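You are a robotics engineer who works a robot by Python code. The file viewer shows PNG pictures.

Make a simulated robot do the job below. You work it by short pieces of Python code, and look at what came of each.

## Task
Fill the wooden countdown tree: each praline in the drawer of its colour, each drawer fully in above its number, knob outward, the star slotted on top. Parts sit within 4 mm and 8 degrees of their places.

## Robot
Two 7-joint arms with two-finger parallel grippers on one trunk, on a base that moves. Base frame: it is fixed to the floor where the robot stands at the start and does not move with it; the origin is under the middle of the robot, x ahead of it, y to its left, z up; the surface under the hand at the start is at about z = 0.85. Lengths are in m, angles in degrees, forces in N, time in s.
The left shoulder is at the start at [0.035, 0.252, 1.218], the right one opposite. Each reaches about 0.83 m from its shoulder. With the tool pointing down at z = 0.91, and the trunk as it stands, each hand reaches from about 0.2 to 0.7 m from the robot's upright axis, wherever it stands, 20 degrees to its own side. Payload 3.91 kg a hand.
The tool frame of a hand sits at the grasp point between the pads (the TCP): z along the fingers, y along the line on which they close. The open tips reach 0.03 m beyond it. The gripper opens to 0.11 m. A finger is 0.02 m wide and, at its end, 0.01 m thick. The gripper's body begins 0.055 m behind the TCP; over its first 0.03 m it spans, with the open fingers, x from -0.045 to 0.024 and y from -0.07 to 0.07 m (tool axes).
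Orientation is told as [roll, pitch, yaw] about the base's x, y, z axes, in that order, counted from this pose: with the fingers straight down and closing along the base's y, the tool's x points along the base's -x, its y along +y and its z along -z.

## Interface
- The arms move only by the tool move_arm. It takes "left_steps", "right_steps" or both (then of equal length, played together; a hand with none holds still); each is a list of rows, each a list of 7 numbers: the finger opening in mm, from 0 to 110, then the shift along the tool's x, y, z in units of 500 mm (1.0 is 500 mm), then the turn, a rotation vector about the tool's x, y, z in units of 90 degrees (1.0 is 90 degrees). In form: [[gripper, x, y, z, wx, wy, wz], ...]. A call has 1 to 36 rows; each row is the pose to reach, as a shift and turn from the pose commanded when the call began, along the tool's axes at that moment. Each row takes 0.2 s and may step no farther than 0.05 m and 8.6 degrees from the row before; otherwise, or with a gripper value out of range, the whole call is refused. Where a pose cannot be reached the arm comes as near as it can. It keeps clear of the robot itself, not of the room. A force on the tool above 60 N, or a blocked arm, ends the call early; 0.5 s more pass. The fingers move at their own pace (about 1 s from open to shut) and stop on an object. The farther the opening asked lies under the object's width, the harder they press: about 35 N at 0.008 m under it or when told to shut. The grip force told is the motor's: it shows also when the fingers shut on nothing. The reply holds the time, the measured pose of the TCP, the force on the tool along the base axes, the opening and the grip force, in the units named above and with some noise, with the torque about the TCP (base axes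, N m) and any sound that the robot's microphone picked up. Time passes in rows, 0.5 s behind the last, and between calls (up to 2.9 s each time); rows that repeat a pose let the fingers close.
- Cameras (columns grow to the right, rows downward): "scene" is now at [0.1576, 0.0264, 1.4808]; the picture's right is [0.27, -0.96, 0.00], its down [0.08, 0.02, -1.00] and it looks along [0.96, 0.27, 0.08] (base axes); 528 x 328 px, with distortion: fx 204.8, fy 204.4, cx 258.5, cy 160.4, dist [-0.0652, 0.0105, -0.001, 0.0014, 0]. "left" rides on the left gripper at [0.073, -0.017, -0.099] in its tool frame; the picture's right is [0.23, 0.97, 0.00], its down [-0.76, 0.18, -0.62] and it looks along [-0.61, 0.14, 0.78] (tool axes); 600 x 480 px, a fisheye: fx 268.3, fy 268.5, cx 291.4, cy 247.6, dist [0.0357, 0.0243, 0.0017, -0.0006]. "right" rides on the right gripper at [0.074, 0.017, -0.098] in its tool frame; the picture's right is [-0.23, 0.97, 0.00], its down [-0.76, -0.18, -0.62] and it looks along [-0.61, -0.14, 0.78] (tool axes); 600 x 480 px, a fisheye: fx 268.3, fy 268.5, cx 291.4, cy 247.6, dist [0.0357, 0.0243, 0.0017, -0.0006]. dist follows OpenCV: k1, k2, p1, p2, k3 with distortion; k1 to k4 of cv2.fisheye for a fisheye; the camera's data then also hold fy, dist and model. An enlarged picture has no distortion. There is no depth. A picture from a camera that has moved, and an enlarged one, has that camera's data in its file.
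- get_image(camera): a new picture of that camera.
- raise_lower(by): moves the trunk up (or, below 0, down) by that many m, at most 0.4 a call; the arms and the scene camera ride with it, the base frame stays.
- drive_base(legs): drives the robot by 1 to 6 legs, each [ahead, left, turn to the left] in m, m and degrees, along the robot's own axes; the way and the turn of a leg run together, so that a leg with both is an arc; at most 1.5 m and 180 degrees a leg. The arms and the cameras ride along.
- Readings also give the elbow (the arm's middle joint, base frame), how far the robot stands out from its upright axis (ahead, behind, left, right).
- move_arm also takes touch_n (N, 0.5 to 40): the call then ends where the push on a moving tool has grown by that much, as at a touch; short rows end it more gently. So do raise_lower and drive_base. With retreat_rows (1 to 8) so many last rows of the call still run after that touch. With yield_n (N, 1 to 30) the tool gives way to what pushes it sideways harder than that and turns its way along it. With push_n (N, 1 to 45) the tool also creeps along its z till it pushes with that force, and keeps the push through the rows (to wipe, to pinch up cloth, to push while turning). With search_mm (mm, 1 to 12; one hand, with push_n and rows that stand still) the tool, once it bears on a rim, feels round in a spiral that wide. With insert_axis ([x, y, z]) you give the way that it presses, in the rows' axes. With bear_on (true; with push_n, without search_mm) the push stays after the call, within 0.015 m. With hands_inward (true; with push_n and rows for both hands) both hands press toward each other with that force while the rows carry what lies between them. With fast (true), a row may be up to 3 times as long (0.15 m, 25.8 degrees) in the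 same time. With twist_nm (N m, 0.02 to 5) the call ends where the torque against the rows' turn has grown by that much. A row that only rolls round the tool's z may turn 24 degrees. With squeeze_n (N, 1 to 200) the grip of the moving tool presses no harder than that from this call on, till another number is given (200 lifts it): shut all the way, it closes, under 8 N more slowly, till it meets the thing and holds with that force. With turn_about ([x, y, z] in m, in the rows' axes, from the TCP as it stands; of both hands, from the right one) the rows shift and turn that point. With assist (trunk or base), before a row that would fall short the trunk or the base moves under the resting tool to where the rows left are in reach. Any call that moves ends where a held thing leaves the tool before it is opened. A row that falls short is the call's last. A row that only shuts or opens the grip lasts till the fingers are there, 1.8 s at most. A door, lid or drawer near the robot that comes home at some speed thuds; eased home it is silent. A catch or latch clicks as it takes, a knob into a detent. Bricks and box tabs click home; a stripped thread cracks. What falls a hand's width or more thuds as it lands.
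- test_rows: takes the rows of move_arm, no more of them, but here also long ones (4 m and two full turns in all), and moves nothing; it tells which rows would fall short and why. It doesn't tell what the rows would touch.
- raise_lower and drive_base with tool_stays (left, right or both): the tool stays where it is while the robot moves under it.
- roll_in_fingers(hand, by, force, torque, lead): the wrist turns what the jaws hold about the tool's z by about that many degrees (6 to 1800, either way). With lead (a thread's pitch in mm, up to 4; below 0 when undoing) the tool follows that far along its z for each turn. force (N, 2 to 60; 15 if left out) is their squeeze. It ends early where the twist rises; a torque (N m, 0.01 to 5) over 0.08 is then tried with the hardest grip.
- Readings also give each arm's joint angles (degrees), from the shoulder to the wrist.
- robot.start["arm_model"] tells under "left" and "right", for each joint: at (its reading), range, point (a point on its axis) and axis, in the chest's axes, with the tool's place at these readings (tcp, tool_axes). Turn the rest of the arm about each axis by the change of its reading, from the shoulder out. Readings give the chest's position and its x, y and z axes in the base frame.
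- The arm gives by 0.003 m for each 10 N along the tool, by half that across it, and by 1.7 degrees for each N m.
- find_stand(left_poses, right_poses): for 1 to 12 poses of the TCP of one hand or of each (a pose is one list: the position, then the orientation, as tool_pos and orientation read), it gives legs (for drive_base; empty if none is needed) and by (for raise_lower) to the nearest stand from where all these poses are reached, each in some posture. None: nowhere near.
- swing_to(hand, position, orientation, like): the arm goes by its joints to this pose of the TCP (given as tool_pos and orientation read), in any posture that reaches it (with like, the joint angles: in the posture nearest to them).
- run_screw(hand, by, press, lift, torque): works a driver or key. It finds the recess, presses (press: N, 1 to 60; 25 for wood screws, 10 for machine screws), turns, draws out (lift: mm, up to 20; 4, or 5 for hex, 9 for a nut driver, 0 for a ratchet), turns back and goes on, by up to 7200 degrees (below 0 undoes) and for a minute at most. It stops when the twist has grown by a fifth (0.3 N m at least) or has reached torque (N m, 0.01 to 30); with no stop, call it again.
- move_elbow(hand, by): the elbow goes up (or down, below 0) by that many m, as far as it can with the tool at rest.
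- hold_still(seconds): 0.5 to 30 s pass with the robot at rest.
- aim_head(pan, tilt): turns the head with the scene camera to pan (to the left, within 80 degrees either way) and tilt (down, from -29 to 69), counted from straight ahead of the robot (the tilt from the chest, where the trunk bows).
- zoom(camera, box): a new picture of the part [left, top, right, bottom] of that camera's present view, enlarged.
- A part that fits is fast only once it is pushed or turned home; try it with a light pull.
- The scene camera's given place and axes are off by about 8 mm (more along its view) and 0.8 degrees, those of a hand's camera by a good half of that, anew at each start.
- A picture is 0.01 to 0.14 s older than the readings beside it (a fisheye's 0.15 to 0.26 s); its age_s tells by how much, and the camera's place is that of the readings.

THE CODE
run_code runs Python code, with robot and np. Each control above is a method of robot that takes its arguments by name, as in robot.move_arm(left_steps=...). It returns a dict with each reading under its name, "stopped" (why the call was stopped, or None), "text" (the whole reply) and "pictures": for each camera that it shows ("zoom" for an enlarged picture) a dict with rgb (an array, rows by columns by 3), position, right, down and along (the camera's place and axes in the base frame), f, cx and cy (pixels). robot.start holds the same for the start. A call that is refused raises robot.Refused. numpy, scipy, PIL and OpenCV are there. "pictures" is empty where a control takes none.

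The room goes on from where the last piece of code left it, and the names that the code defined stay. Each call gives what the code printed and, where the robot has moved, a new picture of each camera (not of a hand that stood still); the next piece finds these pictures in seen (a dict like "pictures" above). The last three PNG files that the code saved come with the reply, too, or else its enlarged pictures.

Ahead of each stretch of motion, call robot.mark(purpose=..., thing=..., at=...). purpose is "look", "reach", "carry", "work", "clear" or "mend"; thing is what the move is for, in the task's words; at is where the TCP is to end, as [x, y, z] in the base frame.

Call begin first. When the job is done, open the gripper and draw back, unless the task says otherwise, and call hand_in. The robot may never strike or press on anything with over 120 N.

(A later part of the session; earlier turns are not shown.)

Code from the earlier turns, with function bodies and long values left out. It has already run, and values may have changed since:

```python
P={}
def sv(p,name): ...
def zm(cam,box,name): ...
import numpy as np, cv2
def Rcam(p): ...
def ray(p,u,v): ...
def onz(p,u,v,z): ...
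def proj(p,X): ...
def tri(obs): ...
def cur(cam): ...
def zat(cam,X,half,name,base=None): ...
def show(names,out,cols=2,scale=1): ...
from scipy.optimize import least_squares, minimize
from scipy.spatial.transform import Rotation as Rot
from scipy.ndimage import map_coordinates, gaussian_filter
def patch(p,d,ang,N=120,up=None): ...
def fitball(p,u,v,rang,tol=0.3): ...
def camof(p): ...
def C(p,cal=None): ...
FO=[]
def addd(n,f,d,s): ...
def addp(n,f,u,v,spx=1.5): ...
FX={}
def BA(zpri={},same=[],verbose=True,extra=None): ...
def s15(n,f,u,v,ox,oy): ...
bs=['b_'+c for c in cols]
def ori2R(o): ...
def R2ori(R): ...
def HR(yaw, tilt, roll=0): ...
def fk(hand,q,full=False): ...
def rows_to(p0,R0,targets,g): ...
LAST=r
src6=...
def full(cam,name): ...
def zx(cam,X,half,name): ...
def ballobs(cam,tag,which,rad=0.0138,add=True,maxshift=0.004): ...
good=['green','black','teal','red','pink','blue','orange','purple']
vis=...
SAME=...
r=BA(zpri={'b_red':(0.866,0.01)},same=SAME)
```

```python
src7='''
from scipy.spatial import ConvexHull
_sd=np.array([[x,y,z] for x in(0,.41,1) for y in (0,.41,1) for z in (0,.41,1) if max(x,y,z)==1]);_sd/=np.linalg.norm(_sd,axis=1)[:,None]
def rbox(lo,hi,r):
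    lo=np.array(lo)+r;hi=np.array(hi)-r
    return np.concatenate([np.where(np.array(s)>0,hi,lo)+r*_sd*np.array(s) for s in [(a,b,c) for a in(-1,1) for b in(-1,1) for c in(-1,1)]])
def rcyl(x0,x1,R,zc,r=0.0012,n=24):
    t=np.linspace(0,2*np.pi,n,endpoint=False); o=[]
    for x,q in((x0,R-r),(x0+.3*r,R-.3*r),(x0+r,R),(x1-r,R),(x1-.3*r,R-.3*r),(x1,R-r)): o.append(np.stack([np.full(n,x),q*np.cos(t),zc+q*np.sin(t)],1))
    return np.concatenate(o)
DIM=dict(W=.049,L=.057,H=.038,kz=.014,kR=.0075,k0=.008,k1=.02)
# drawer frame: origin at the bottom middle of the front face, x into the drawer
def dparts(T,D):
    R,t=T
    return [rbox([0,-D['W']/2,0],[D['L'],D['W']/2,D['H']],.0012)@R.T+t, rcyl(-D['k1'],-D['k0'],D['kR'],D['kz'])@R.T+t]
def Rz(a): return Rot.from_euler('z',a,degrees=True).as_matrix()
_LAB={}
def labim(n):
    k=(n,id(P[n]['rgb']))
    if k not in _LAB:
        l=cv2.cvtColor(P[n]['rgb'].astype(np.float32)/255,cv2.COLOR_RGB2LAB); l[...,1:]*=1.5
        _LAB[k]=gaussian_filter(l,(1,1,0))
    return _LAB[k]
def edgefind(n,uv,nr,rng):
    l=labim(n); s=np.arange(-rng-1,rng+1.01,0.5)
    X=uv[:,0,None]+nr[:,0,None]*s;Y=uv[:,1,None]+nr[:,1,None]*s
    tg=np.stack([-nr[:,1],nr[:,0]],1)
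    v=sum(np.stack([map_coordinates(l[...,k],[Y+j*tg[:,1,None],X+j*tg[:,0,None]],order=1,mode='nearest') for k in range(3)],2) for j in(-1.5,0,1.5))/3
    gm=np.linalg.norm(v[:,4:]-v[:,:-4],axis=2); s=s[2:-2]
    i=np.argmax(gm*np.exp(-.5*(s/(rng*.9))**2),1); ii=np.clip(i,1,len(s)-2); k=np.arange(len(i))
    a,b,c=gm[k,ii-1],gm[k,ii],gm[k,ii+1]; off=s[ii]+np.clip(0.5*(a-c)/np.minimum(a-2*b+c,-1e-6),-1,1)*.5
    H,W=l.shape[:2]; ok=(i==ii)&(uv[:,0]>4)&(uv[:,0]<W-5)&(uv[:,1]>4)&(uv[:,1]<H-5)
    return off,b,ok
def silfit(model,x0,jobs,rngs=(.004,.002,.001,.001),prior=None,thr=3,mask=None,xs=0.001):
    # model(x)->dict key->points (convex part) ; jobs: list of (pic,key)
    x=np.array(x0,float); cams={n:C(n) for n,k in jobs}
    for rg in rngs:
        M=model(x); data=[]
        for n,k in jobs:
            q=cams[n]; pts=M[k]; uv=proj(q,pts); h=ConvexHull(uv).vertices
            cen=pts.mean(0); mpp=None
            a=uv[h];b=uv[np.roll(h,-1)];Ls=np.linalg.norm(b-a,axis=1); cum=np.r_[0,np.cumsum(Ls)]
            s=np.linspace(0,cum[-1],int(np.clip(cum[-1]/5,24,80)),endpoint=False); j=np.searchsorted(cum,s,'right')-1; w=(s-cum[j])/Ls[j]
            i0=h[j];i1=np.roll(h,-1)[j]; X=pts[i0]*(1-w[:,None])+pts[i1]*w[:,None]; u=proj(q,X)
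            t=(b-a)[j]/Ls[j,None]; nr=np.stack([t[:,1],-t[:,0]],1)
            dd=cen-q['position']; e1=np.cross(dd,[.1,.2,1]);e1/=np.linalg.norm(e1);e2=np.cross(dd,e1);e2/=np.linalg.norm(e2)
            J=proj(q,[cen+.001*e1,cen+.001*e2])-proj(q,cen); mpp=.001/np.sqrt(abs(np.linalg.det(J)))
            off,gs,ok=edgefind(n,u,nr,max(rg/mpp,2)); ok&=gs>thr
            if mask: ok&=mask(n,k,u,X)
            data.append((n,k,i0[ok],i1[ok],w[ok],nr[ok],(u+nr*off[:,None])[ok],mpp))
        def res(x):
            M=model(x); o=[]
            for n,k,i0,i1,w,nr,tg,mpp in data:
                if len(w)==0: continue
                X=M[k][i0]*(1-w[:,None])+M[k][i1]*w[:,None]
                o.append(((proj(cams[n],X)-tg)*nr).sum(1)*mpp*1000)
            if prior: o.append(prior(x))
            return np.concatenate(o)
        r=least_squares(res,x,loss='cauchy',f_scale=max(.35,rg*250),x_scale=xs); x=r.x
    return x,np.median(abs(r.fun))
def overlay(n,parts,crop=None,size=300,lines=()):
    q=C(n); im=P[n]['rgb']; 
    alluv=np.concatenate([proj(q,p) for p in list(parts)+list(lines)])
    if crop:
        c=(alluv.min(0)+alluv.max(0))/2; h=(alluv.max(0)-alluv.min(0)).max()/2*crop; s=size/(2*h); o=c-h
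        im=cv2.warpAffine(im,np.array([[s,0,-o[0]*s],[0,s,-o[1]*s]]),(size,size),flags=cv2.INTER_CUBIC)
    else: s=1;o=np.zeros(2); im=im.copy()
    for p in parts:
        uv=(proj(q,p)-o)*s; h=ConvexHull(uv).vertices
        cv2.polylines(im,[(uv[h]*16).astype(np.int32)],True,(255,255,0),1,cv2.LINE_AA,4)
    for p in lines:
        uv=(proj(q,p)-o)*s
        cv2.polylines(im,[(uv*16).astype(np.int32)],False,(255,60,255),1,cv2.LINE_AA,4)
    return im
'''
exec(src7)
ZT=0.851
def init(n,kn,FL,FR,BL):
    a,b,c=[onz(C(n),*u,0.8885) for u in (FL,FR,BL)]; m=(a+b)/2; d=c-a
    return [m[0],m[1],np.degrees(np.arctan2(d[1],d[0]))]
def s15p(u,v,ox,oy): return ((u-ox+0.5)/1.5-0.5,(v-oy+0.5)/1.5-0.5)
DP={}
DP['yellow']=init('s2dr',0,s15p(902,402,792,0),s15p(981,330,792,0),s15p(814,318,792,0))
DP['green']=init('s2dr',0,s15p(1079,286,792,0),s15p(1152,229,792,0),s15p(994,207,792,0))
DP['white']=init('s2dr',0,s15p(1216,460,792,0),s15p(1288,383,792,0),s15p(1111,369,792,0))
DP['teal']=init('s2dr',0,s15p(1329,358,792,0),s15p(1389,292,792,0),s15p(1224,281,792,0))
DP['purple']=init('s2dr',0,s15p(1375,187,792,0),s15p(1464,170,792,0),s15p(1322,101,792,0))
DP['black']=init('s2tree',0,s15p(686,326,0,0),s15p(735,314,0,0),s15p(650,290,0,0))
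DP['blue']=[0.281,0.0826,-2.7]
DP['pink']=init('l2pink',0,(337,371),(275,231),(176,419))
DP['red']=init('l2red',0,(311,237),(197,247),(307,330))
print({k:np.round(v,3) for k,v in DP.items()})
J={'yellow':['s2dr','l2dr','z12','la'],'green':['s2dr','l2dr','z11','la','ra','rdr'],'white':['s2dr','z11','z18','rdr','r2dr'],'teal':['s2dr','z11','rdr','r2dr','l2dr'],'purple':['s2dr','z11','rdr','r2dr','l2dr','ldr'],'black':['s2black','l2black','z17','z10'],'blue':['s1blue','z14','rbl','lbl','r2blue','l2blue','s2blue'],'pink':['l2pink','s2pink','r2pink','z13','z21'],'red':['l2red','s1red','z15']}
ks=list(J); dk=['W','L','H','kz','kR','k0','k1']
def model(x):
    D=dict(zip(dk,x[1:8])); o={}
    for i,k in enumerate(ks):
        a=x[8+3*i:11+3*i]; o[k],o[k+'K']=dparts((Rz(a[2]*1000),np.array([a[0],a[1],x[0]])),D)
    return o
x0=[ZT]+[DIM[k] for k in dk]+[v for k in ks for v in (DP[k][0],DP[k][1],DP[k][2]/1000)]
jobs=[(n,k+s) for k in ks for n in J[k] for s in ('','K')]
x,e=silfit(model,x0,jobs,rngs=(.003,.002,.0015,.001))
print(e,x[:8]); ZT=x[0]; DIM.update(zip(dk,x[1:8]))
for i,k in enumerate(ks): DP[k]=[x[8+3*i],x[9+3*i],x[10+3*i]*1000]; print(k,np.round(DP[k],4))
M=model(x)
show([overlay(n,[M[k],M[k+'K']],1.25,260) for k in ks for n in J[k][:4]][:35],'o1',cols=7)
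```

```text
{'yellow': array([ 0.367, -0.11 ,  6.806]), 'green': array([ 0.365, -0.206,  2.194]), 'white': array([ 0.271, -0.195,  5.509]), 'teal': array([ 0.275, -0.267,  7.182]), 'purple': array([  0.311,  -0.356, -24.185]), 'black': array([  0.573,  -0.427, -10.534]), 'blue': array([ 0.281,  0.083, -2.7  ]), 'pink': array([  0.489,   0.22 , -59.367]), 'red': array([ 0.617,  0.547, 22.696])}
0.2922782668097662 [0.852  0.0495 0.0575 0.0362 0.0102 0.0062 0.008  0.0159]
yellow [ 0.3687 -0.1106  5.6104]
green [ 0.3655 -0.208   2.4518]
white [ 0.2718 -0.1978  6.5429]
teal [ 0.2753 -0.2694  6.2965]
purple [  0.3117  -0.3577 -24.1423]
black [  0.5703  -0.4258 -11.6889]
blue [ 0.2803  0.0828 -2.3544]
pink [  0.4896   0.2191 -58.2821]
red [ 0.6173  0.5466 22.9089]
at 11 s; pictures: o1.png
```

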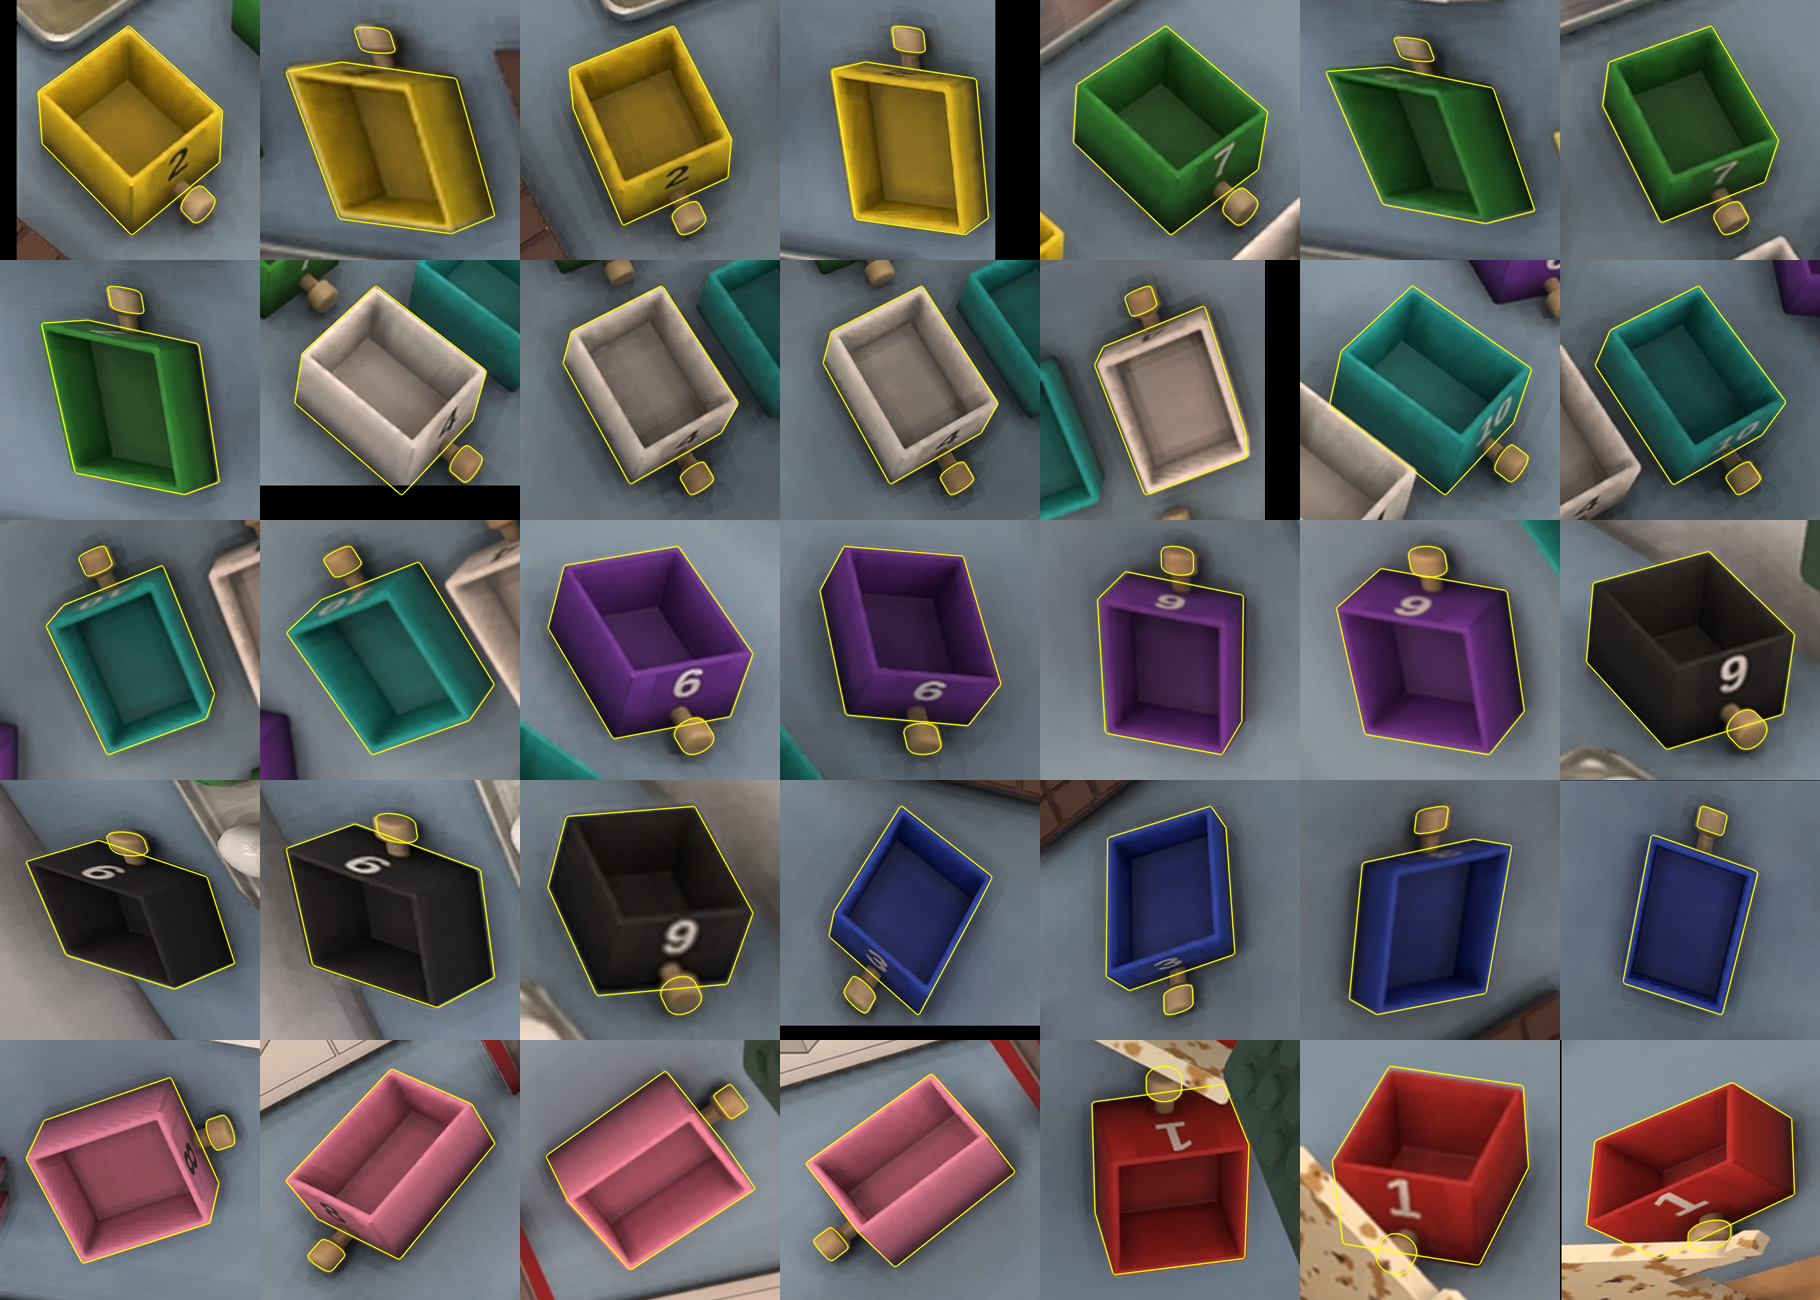

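```python
src8='''
CELL={7:(0,1.5),2:(0,.5),10:(0,-.5),5:(0,-1.5),4:(1,1),9:(1,0),1:(1,-1),8:(2,.5),3:(2,-.5),6:(3,0)}
tk=['x','y','z','yaw','py','pz','lw','lh','lz','cw','ch']
def tpt(T,p): return np.array(p,float)@Rz(T['yaw']*1000).T+np.array([T['x'],T['y'],T['z']])
def tmodel(x):
    T=dict(zip(tk,x)); o={}
    for n,(r,c) in CELL.items():
        y=c*T['py'];z=r*T['pz']
        o['L%d'%n]=tpt(T,[[-.0002,y+a*T['lw']/2,z+T['lz']+b*T['lh']/2] for a,b in((1,1),(1,-1),(-1,-1),(-1,1))])
        o['C%d'%n]=tpt(T,[[0,y+a*T['cw']/2,z+b*T['ch']] for a,b in((1,1),(1,0),(-1,0),(-1,1))])
    return o
'''
exec(src8)
TR=dict(x=.6227,y=-.1773,z=.9525,yaw=.0031,py=.0592,pz=.056,lw=.026,lh=.014,lz=-.0085,cw=.053,ch=.039)
TV={'s1tree':[7,2,10,5,4,9,1,8,3,6],'z20':[7,2,10,5,4,9,1,8,3,6],'z10':[7,2,10,4,9,8,3,6],'s2tree':[7,2,10,5,4,9,1,8,3,6],'z16':[7,2,10,5],'l2tree':[2,10,5,9,1,8,3,6],'l2black':[5,1]}
x,e=silfit(tmodel,[TR[k] for k in tk],[(n,'L%d'%c) for n in TV for c in TV[n]],rngs=(.003,.002,.001),prior=lambda x:np.array([x[8]+.0085,x[9]-.053,x[10]-.039])*1000)
print(e,dict(zip(tk,x.round(4))))
x,e=silfit(tmodel,x,[(n,s+'%d'%c) for n in TV for c in TV[n] for s in 'LC'],rngs=(.002,.0015,.001),thr=2)
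print(e,dict(zip(tk,x.round(4)))); TR.update(zip(tk,x)); M=tmodel(x)
show([overlay(n,list(M.values()),1.1,800) for n in ['s2tree','l2tree','z20','z10']],'o1')
```

```text
0.2127645277348591 {'x': np.float64(0.6216), 'y': np.float64(-0.1765), 'z': np.float64(0.9532), 'yaw': np.float64(0.0028), 'py': np.float64(0.0587), 'pz': np.float64(0.0567), 'lw': np.float64(0.0304), 'lh': np.float64(0.017), 'lz': np.float64(-0.0085), 'cw': np.float64(0.053), 'ch': np.float64(0.039)}
0.24002971390392885 {'x': np.float64(0.6219), 'y': np.float64(-0.1766), 'z': np.float64(0.9529), 'yaw': np.float64(0.0028), 'py': np.float64(0.0587), 'pz': np.float64(0.0567), 'lw': np.float64(0.0304), 'lh': np.float64(0.017), 'lz': np.float64(-0.0084), 'cw': np.float64(0.0509), 'ch': np.float64(0.0388)}
at 11 s; pictures: o1.png
```

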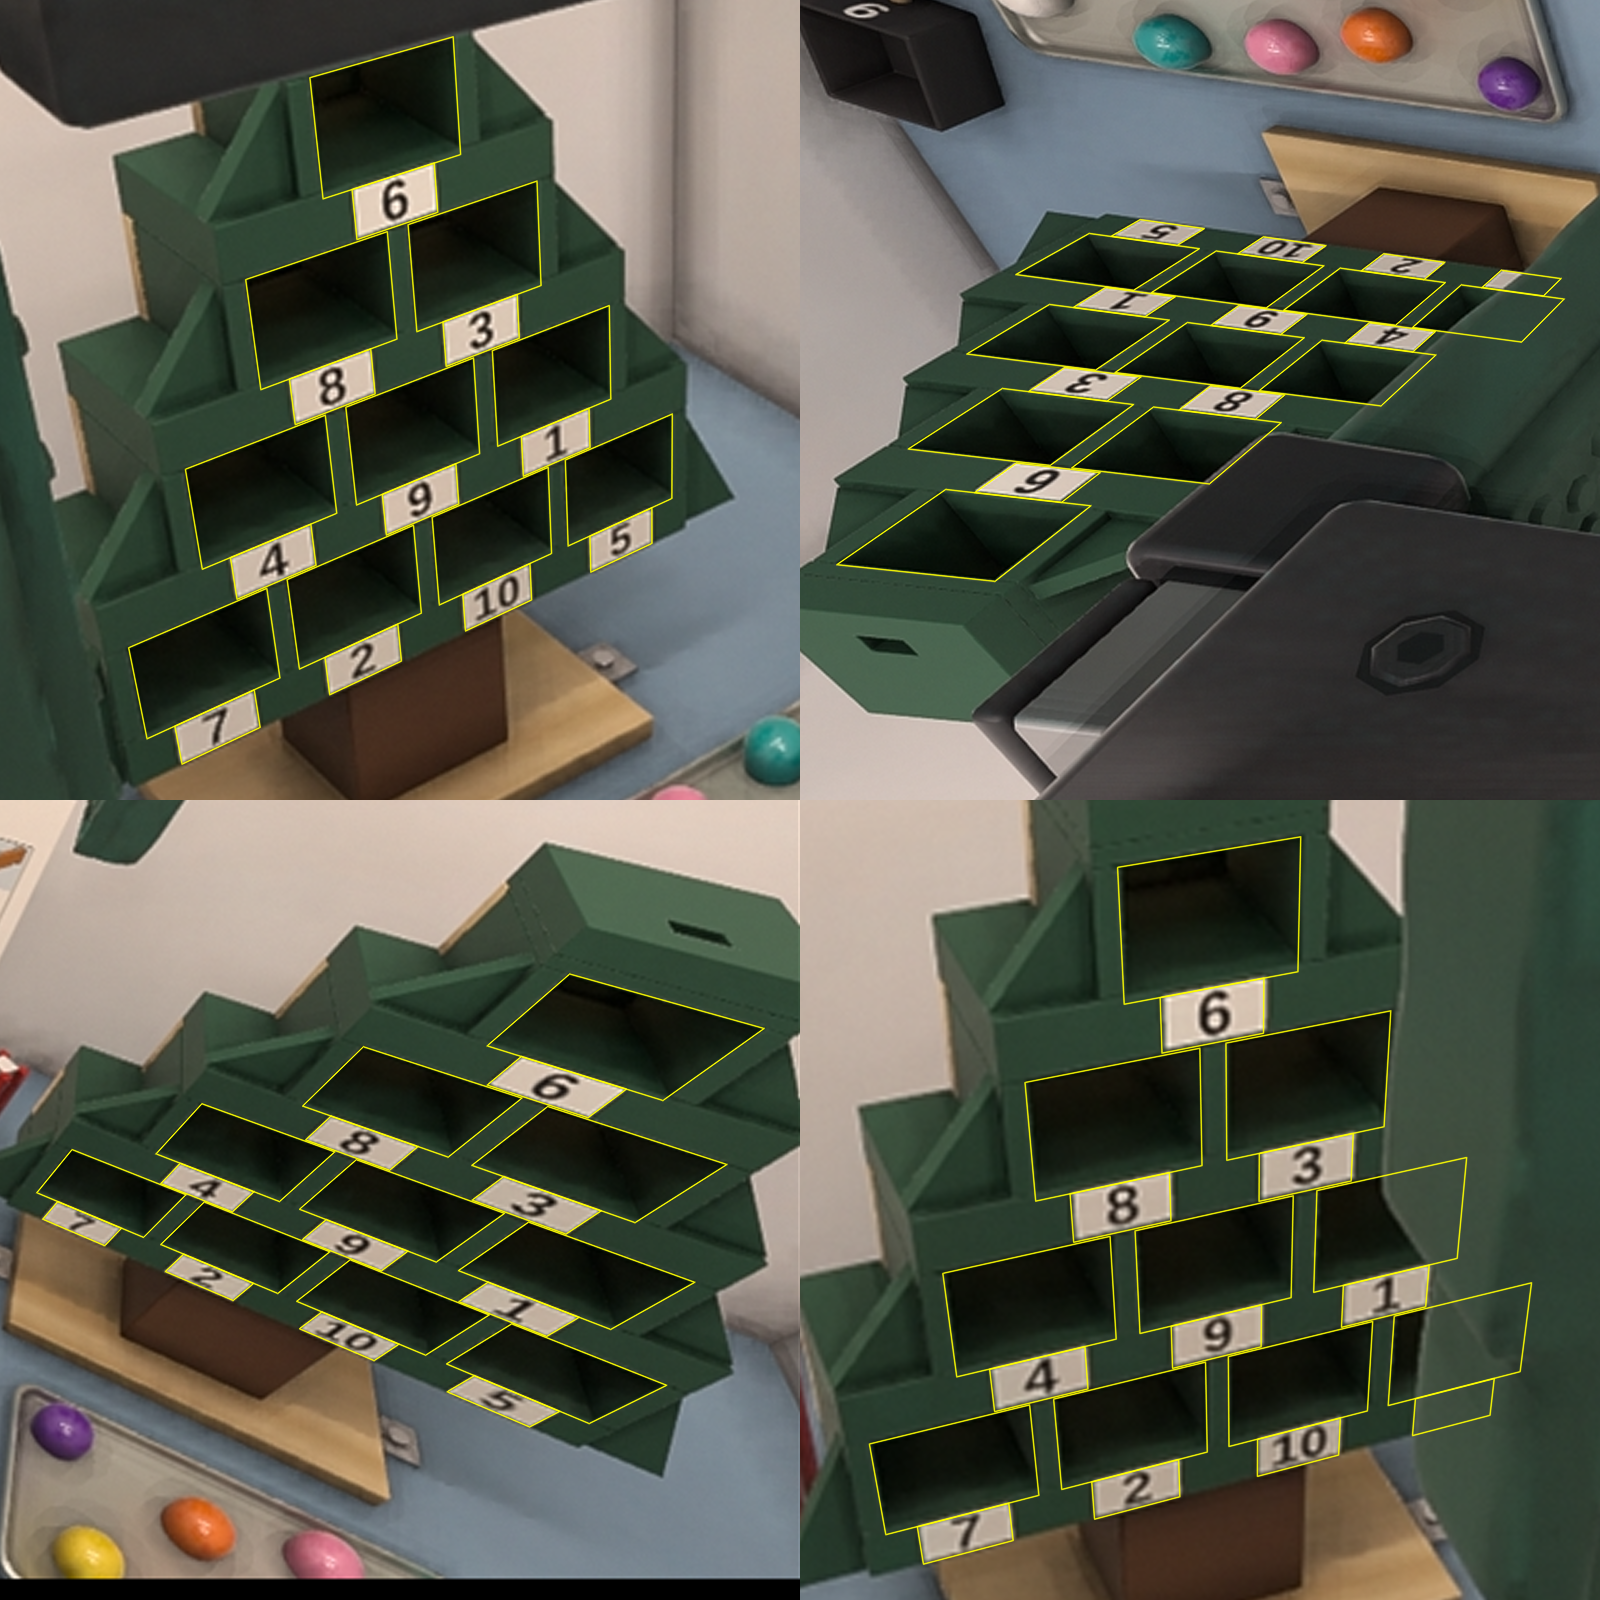

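```python
def tool(r,h): return np.array(r[h+'_tool_pos']),ori2R(r[h+'_orientation'])
tp,tR=tool(LAST,'right')
def fingerlines(tp,tR,w):
    L=[]
    for s in(1,-1):
        for y in (w/2,w/2+.01):
            L.append(np.array([[.01,s*y,-.03],[.01,s*y,.03],[-.01,s*y,.03],[-.01,s*y,-.03]])@tR.T+tp)
        for z in (.02,.01,0): L.append(np.array([[.01,s*w/2,z],[-.01,s*w/2,z]])@tR.T+tp)
    return L
zx('scene',tp+tR@[0,.06,.0],55,'fa'); zx('scene',tp+tR@[0,-.06,.0],45,'fb')
zx('right',tp+tR@[0,.06,.01],60,'fc'); zx('right',tp+tR@[0,-.06,.01],60,'fd')
L=fingerlines(tp,tR,.1099)
show([overlay(n,[],1.5,600,lines=L[:5] if n in('fa','fc') else L[5:]) for n in ['fa','fb','fc','fd']],'o1')
```

```text
at 11 s; pictures: o1.png
```

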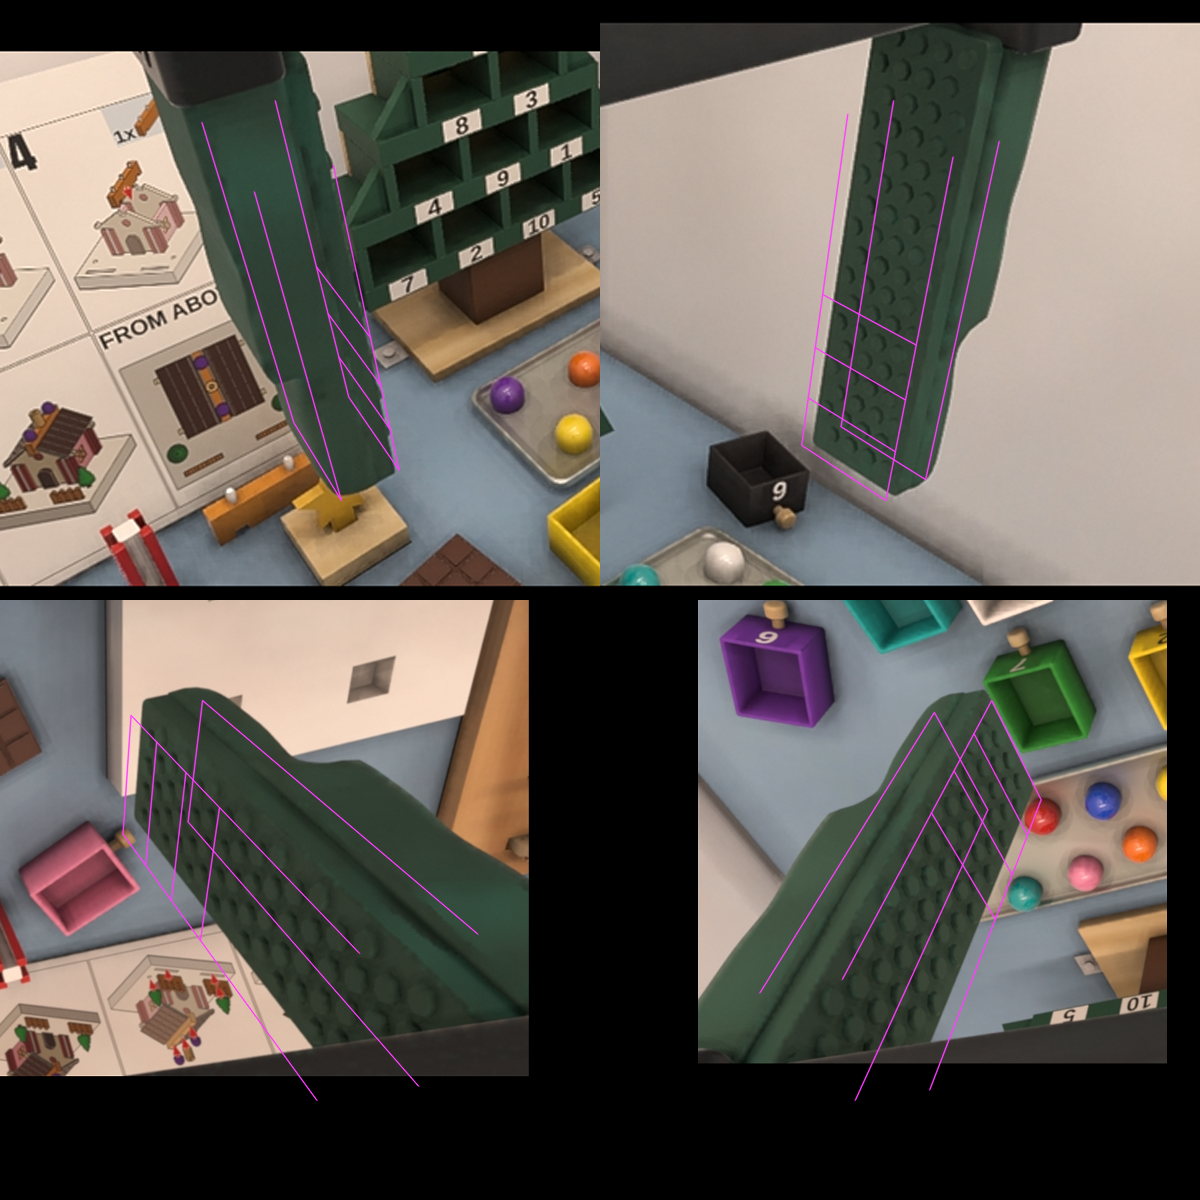

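```python
zx('scene',[0.52,-0.24,0.86],28,'s2tray'); zx('left',[0.52,-0.24,0.86],50,'l2tray')
for c,l in (('white',[('ra',124,412),('la',168,389),('z2',278,75)]),('yellow',[('ra',505,230),('la',490,370),('z2',159,146)])):
    FX['b_'+c]=np.mean([onz(C(n),u,v,FX['b_red'][2]) for n,u,v in l],0); print(c,FX['b_'+c])
def rrect(a,b,r,z,n=6):
    o=[]
    for k,(sx,sy) in enumerate(((1,1),(-1,1),(-1,-1),(1,-1))):
        t=np.linspace(k*np.pi/2,(k+1)*np.pi/2,n); o.append(np.stack([sx*(a-r)+r*np.cos(t),sy*(b-r)+r*np.sin(t),np.full(n,z)],1))
    return np.concatenate(o)
def traym(x):
    p=np.concatenate([rrect(x[3]-.0012,x[4]-.0012,x[6],x[5]),rrect(x[3],x[4],x[6],x[5]-.0012),rrect(x[3]-x[7],x[4]-x[7],x[6],0)])
    return {'T':p@Rz(x[2]*1000).T+[x[0],x[1],ZT]}
q=C('ra'); print([onz(q,u,v,.86) for u,v in ((22,303),(112,474),(572,150))], onz(C('z16'),383,168,.86))
cs=np.array([onz(q,u,v,.86) for u,v in ((20,301),(110,476),(574,149))]); cen=(cs[1]+cs[2])/2
x0=[cen[0],cen[1],.003,np.linalg.norm(cs[0]-cs[1])/2,np.linalg.norm(cs[0]-cs[2])/2,.008,.01,.002]
vs=['ra','la','z2','s2tray','l2tray','sa','z16','z17']
x,e=silfit(traym,x0,[(n,'T') for n in vs],rngs=(.005,.003,.002,.0015)); print(x,e); TRAY=x
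show([overlay(n,[traym(x)['T']],1.1,600) for n in vs[:6]],'o1',cols=3)
show([cv2.resize(P[n]['rgb'][84:244,184:344],(400,400),interpolation=cv2.INTER_CUBIC) for n in ['s2_red','s2_green','s2_purple','s2_teal']],'o2',cols=4)
```

```text
white [ 0.5466 -0.3544  0.8644]
yellow [ 0.4848 -0.1427  0.8644]
[array([ 0.4748, -0.3815,  0.86  ]), array([ 0.588 , -0.3754,  0.86  ]), array([ 0.454 , -0.1059,  0.86  ])] [ 0.566  -0.0995  0.86  ]
[ 0.5207 -0.2419  0.0042  0.0574  0.1392  0.0109  0.0113  0.005 ] 0.2635766197157696
at 11 s; pictures: o1.png, o2.png
```

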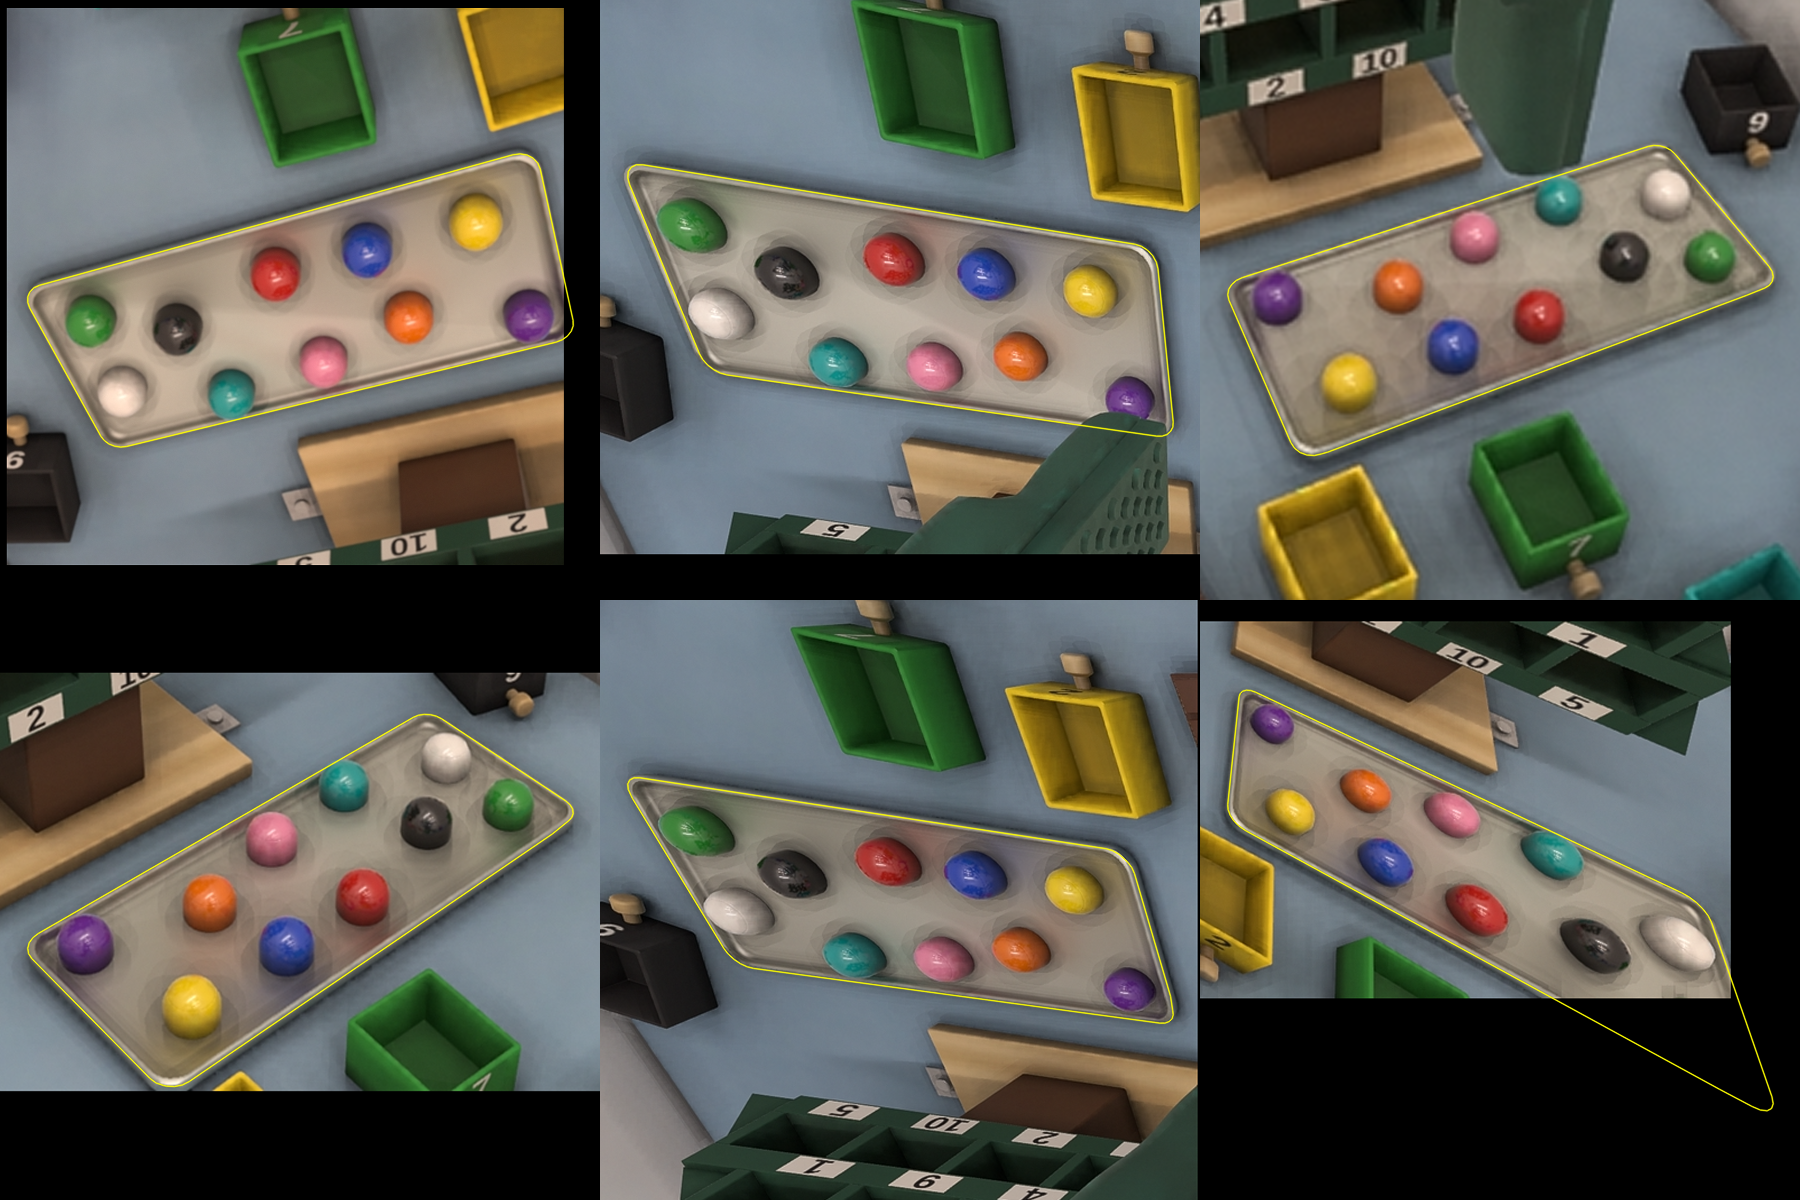

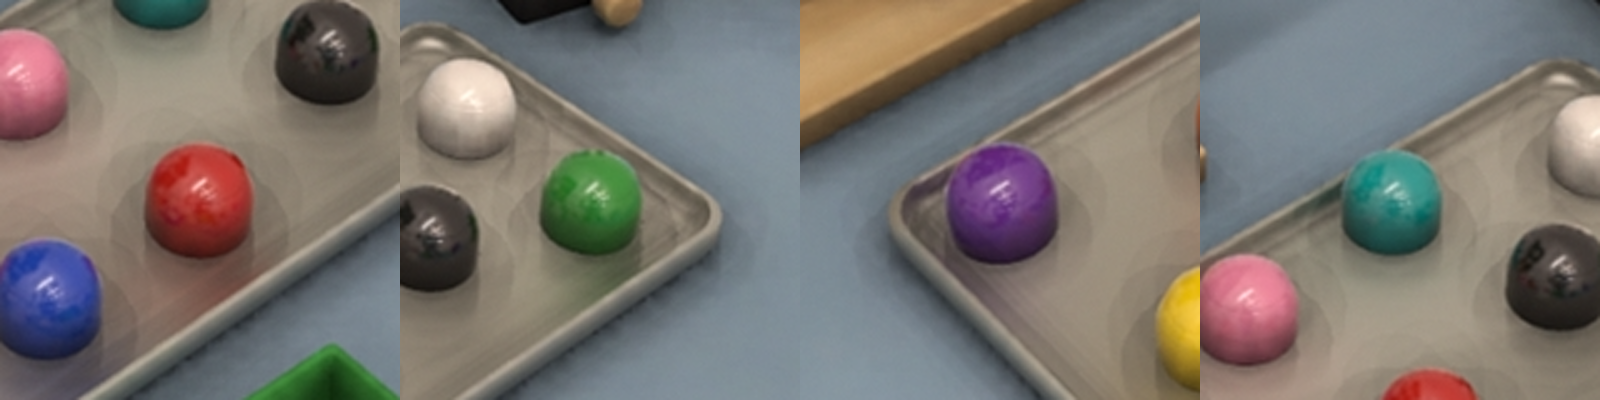

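```python
src9='''
def tip2tcp(tip,R): return np.array(tip,float)-0.03*R[:,2]
def plan(p0,R0,g0,wps,v=0.04,w=7.0,acc=0.018,blend=0.05,vend=None):
    # wps: (pos,R,grip[,blend]); smooth path sampled in rows
    Ps=[np.array(p0,float)]+[np.array(a[0],float) for a in wps]; Rs=[R0]+[a[1] for a in wps]; Gs=[g0]+[a[2] for a in wps]; Bs=[0]+[a[3] if len(a)>3 else blend for a in wps]
    k=v/np.radians(w)
    Q=np.array([np.r_[p,Rot.from_matrix(R@R0.T).as_rotvec()*k,g] for p,R,g in zip(Ps,Rs,Gs)])
    def ln(d): return np.maximum(np.linalg.norm(d[...,:3],axis=-1),np.linalg.norm(d[...,3:6],axis=-1))
    pts=[Q[0]]
    for i in range(1,len(Q)-1):
        la,lb=ln(Q[i]-Q[i-1]),ln(Q[i+1]-Q[i]); fa=min(Bs[i]/max(la,1e-9),.5 if i>1 else .7); fb=min(Bs[i]/max(lb,1e-9),.5 if i<len(Q)-2 else .7)
        a=Q[i]+(Q[i-1]-Q[i])*fa; b=Q[i]+(Q[i+1]-Q[i])*fb
        for t in np.linspace(0,1,15): pts.append((1-t)**2*a+2*t*(1-t)*Q[i]+t*t*b)
    pts.append(Q[-1]); pts=np.array(pts); s=np.r_[0,np.cumsum(ln(np.diff(pts,axis=0))+1e-9)]; L=s[-1]
    ve=vend or acc*.6
    for n in range(1,200):
        st=np.minimum(v,np.minimum(acc*(np.arange(n)+.8),ve+acc*.8*np.arange(n)[::-1]))
        if st.sum()>=L: break
    ss=np.cumsum(st)*L/st.sum(); out=[]
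    for x in ss:
        q=np.array([np.interp(x,s,pts[:,j]) for j in range(7)])
        out.append((q[:3],Rot.from_rotvec(q[3:6]/k).as_matrix()@R0,float(q[6])))
    return out
def mkrows(p0,R0,path):
    return [[float(np.clip(g,0,110))]+[float(a) for a in R0.T@(np.array(p)-p0)/0.5]+[float(a) for a in Rot.from_matrix(R0.T@R).as_rotvec(degrees=True)/90] for p,R,g in path]
GR={'left':110,'right':110}
def brief(r,h):
    print(h,'t',r['time_s'],'pos',r[h+'_tool_pos'],'ori',r[h+'_orientation'],'F',r[h+'_ft_force'],'T',r[h+'_ft_torque'],'w',r[h+'_grip_width'],'gf',r[h+'_grasp_force'],'\\n  q',r[h+'_joint angles'],'elb',r[h+'_elbow'],'out',r['stands out'],'stopped',r['stopped'])
    known=('time_s','left_','right_','trunk travel','robot x','stands out','chest','head pan')
    ex=[l for l in r['text'].split('\\n') if not l.startswith(known)]
    if ex: print('  ',ex)
def play(h,path,test=True,dry=False,**kw):
    global LAST
    p0,R0=tool(LAST,h); rows=mkrows(p0,R0,path)
    if test or dry:
        t=robot.test_rows(**{h+'_steps':rows})
        if dry: print(len(rows),t['text']); return
        if 'short' in ' '.join(k for k in t if k!='text') and not str(t.get(h+' hand would fall short','')).startswith('no'): raise Exception(t['text'])
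    r=robot.move_arm(**{h+'_steps':rows},**kw); LAST=r; GR[h]=path[-1][2]; brief(r,h)
    print('   err mm',((tool(r,h)[0]-path[-1][0])*1000).round(1),'deg',Rot.from_matrix(tool(r,h)[1]@path[-1][1].T).as_rotvec(degrees=True).round(2))
    return r
def go(h,wps,pk={},tail=[],**kw):
    p0,R0=tool(LAST,h); path=plan(p0,R0,GR[h],wps,**pk)
    path+=[(path[-1][0],path[-1][1],g) for g in tail]
    return play(h,path,**kw)
'''
exec(src9)
R25=HR(4,25)
look=np.array([0.415,-0.135,1.07])
go('right',[(look,R25,110),(tip2tcp(FX['b_yellow'],R25),R25,40)],dry=True)
go('right',[(look,R25,110)],dry=True)
print(robot.test_rows(right_steps=[[110,0,0,0.02,0,0,0]]))
```

```text
16 every row is in reach
11 every row is in reach
{'stopped': None, 'text': 'every row is in reach', 'every row is in reach': '', 'pictures': {}}
at 11 s; pictures: scene
```

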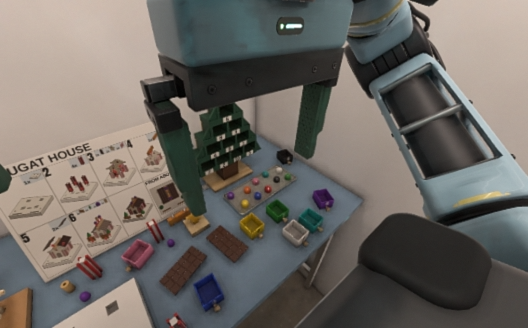

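```python
robot.mark(purpose="reach", thing="yellow praline", at=list(look))
r=go('right',[(look,R25,90)])
```

```text
right t 14.1 pos [0.4167, -0.1347, 1.0683] ori [0.0, -25.1, 4.0] F [-0.5, 0.4, -0.8] T [0.0, -0.02, -0.03] w 0.0942 gf 0.0 
  q [107.0, 67.1, -87.5, 123.4, -108.1, 77.3, -125.9] elb [0.141, -0.3783, 1.2254] out [0.492, 0.28, 0.437, 0.614] stopped None
   ["right joints allow a turn about the tool's z of: [300.0, -40.0]"]
   err mm [ 1.7  0.3 -1.7] deg [ 0.01 -0.1   0.  ]
at 14 s; pictures: scene, right
```

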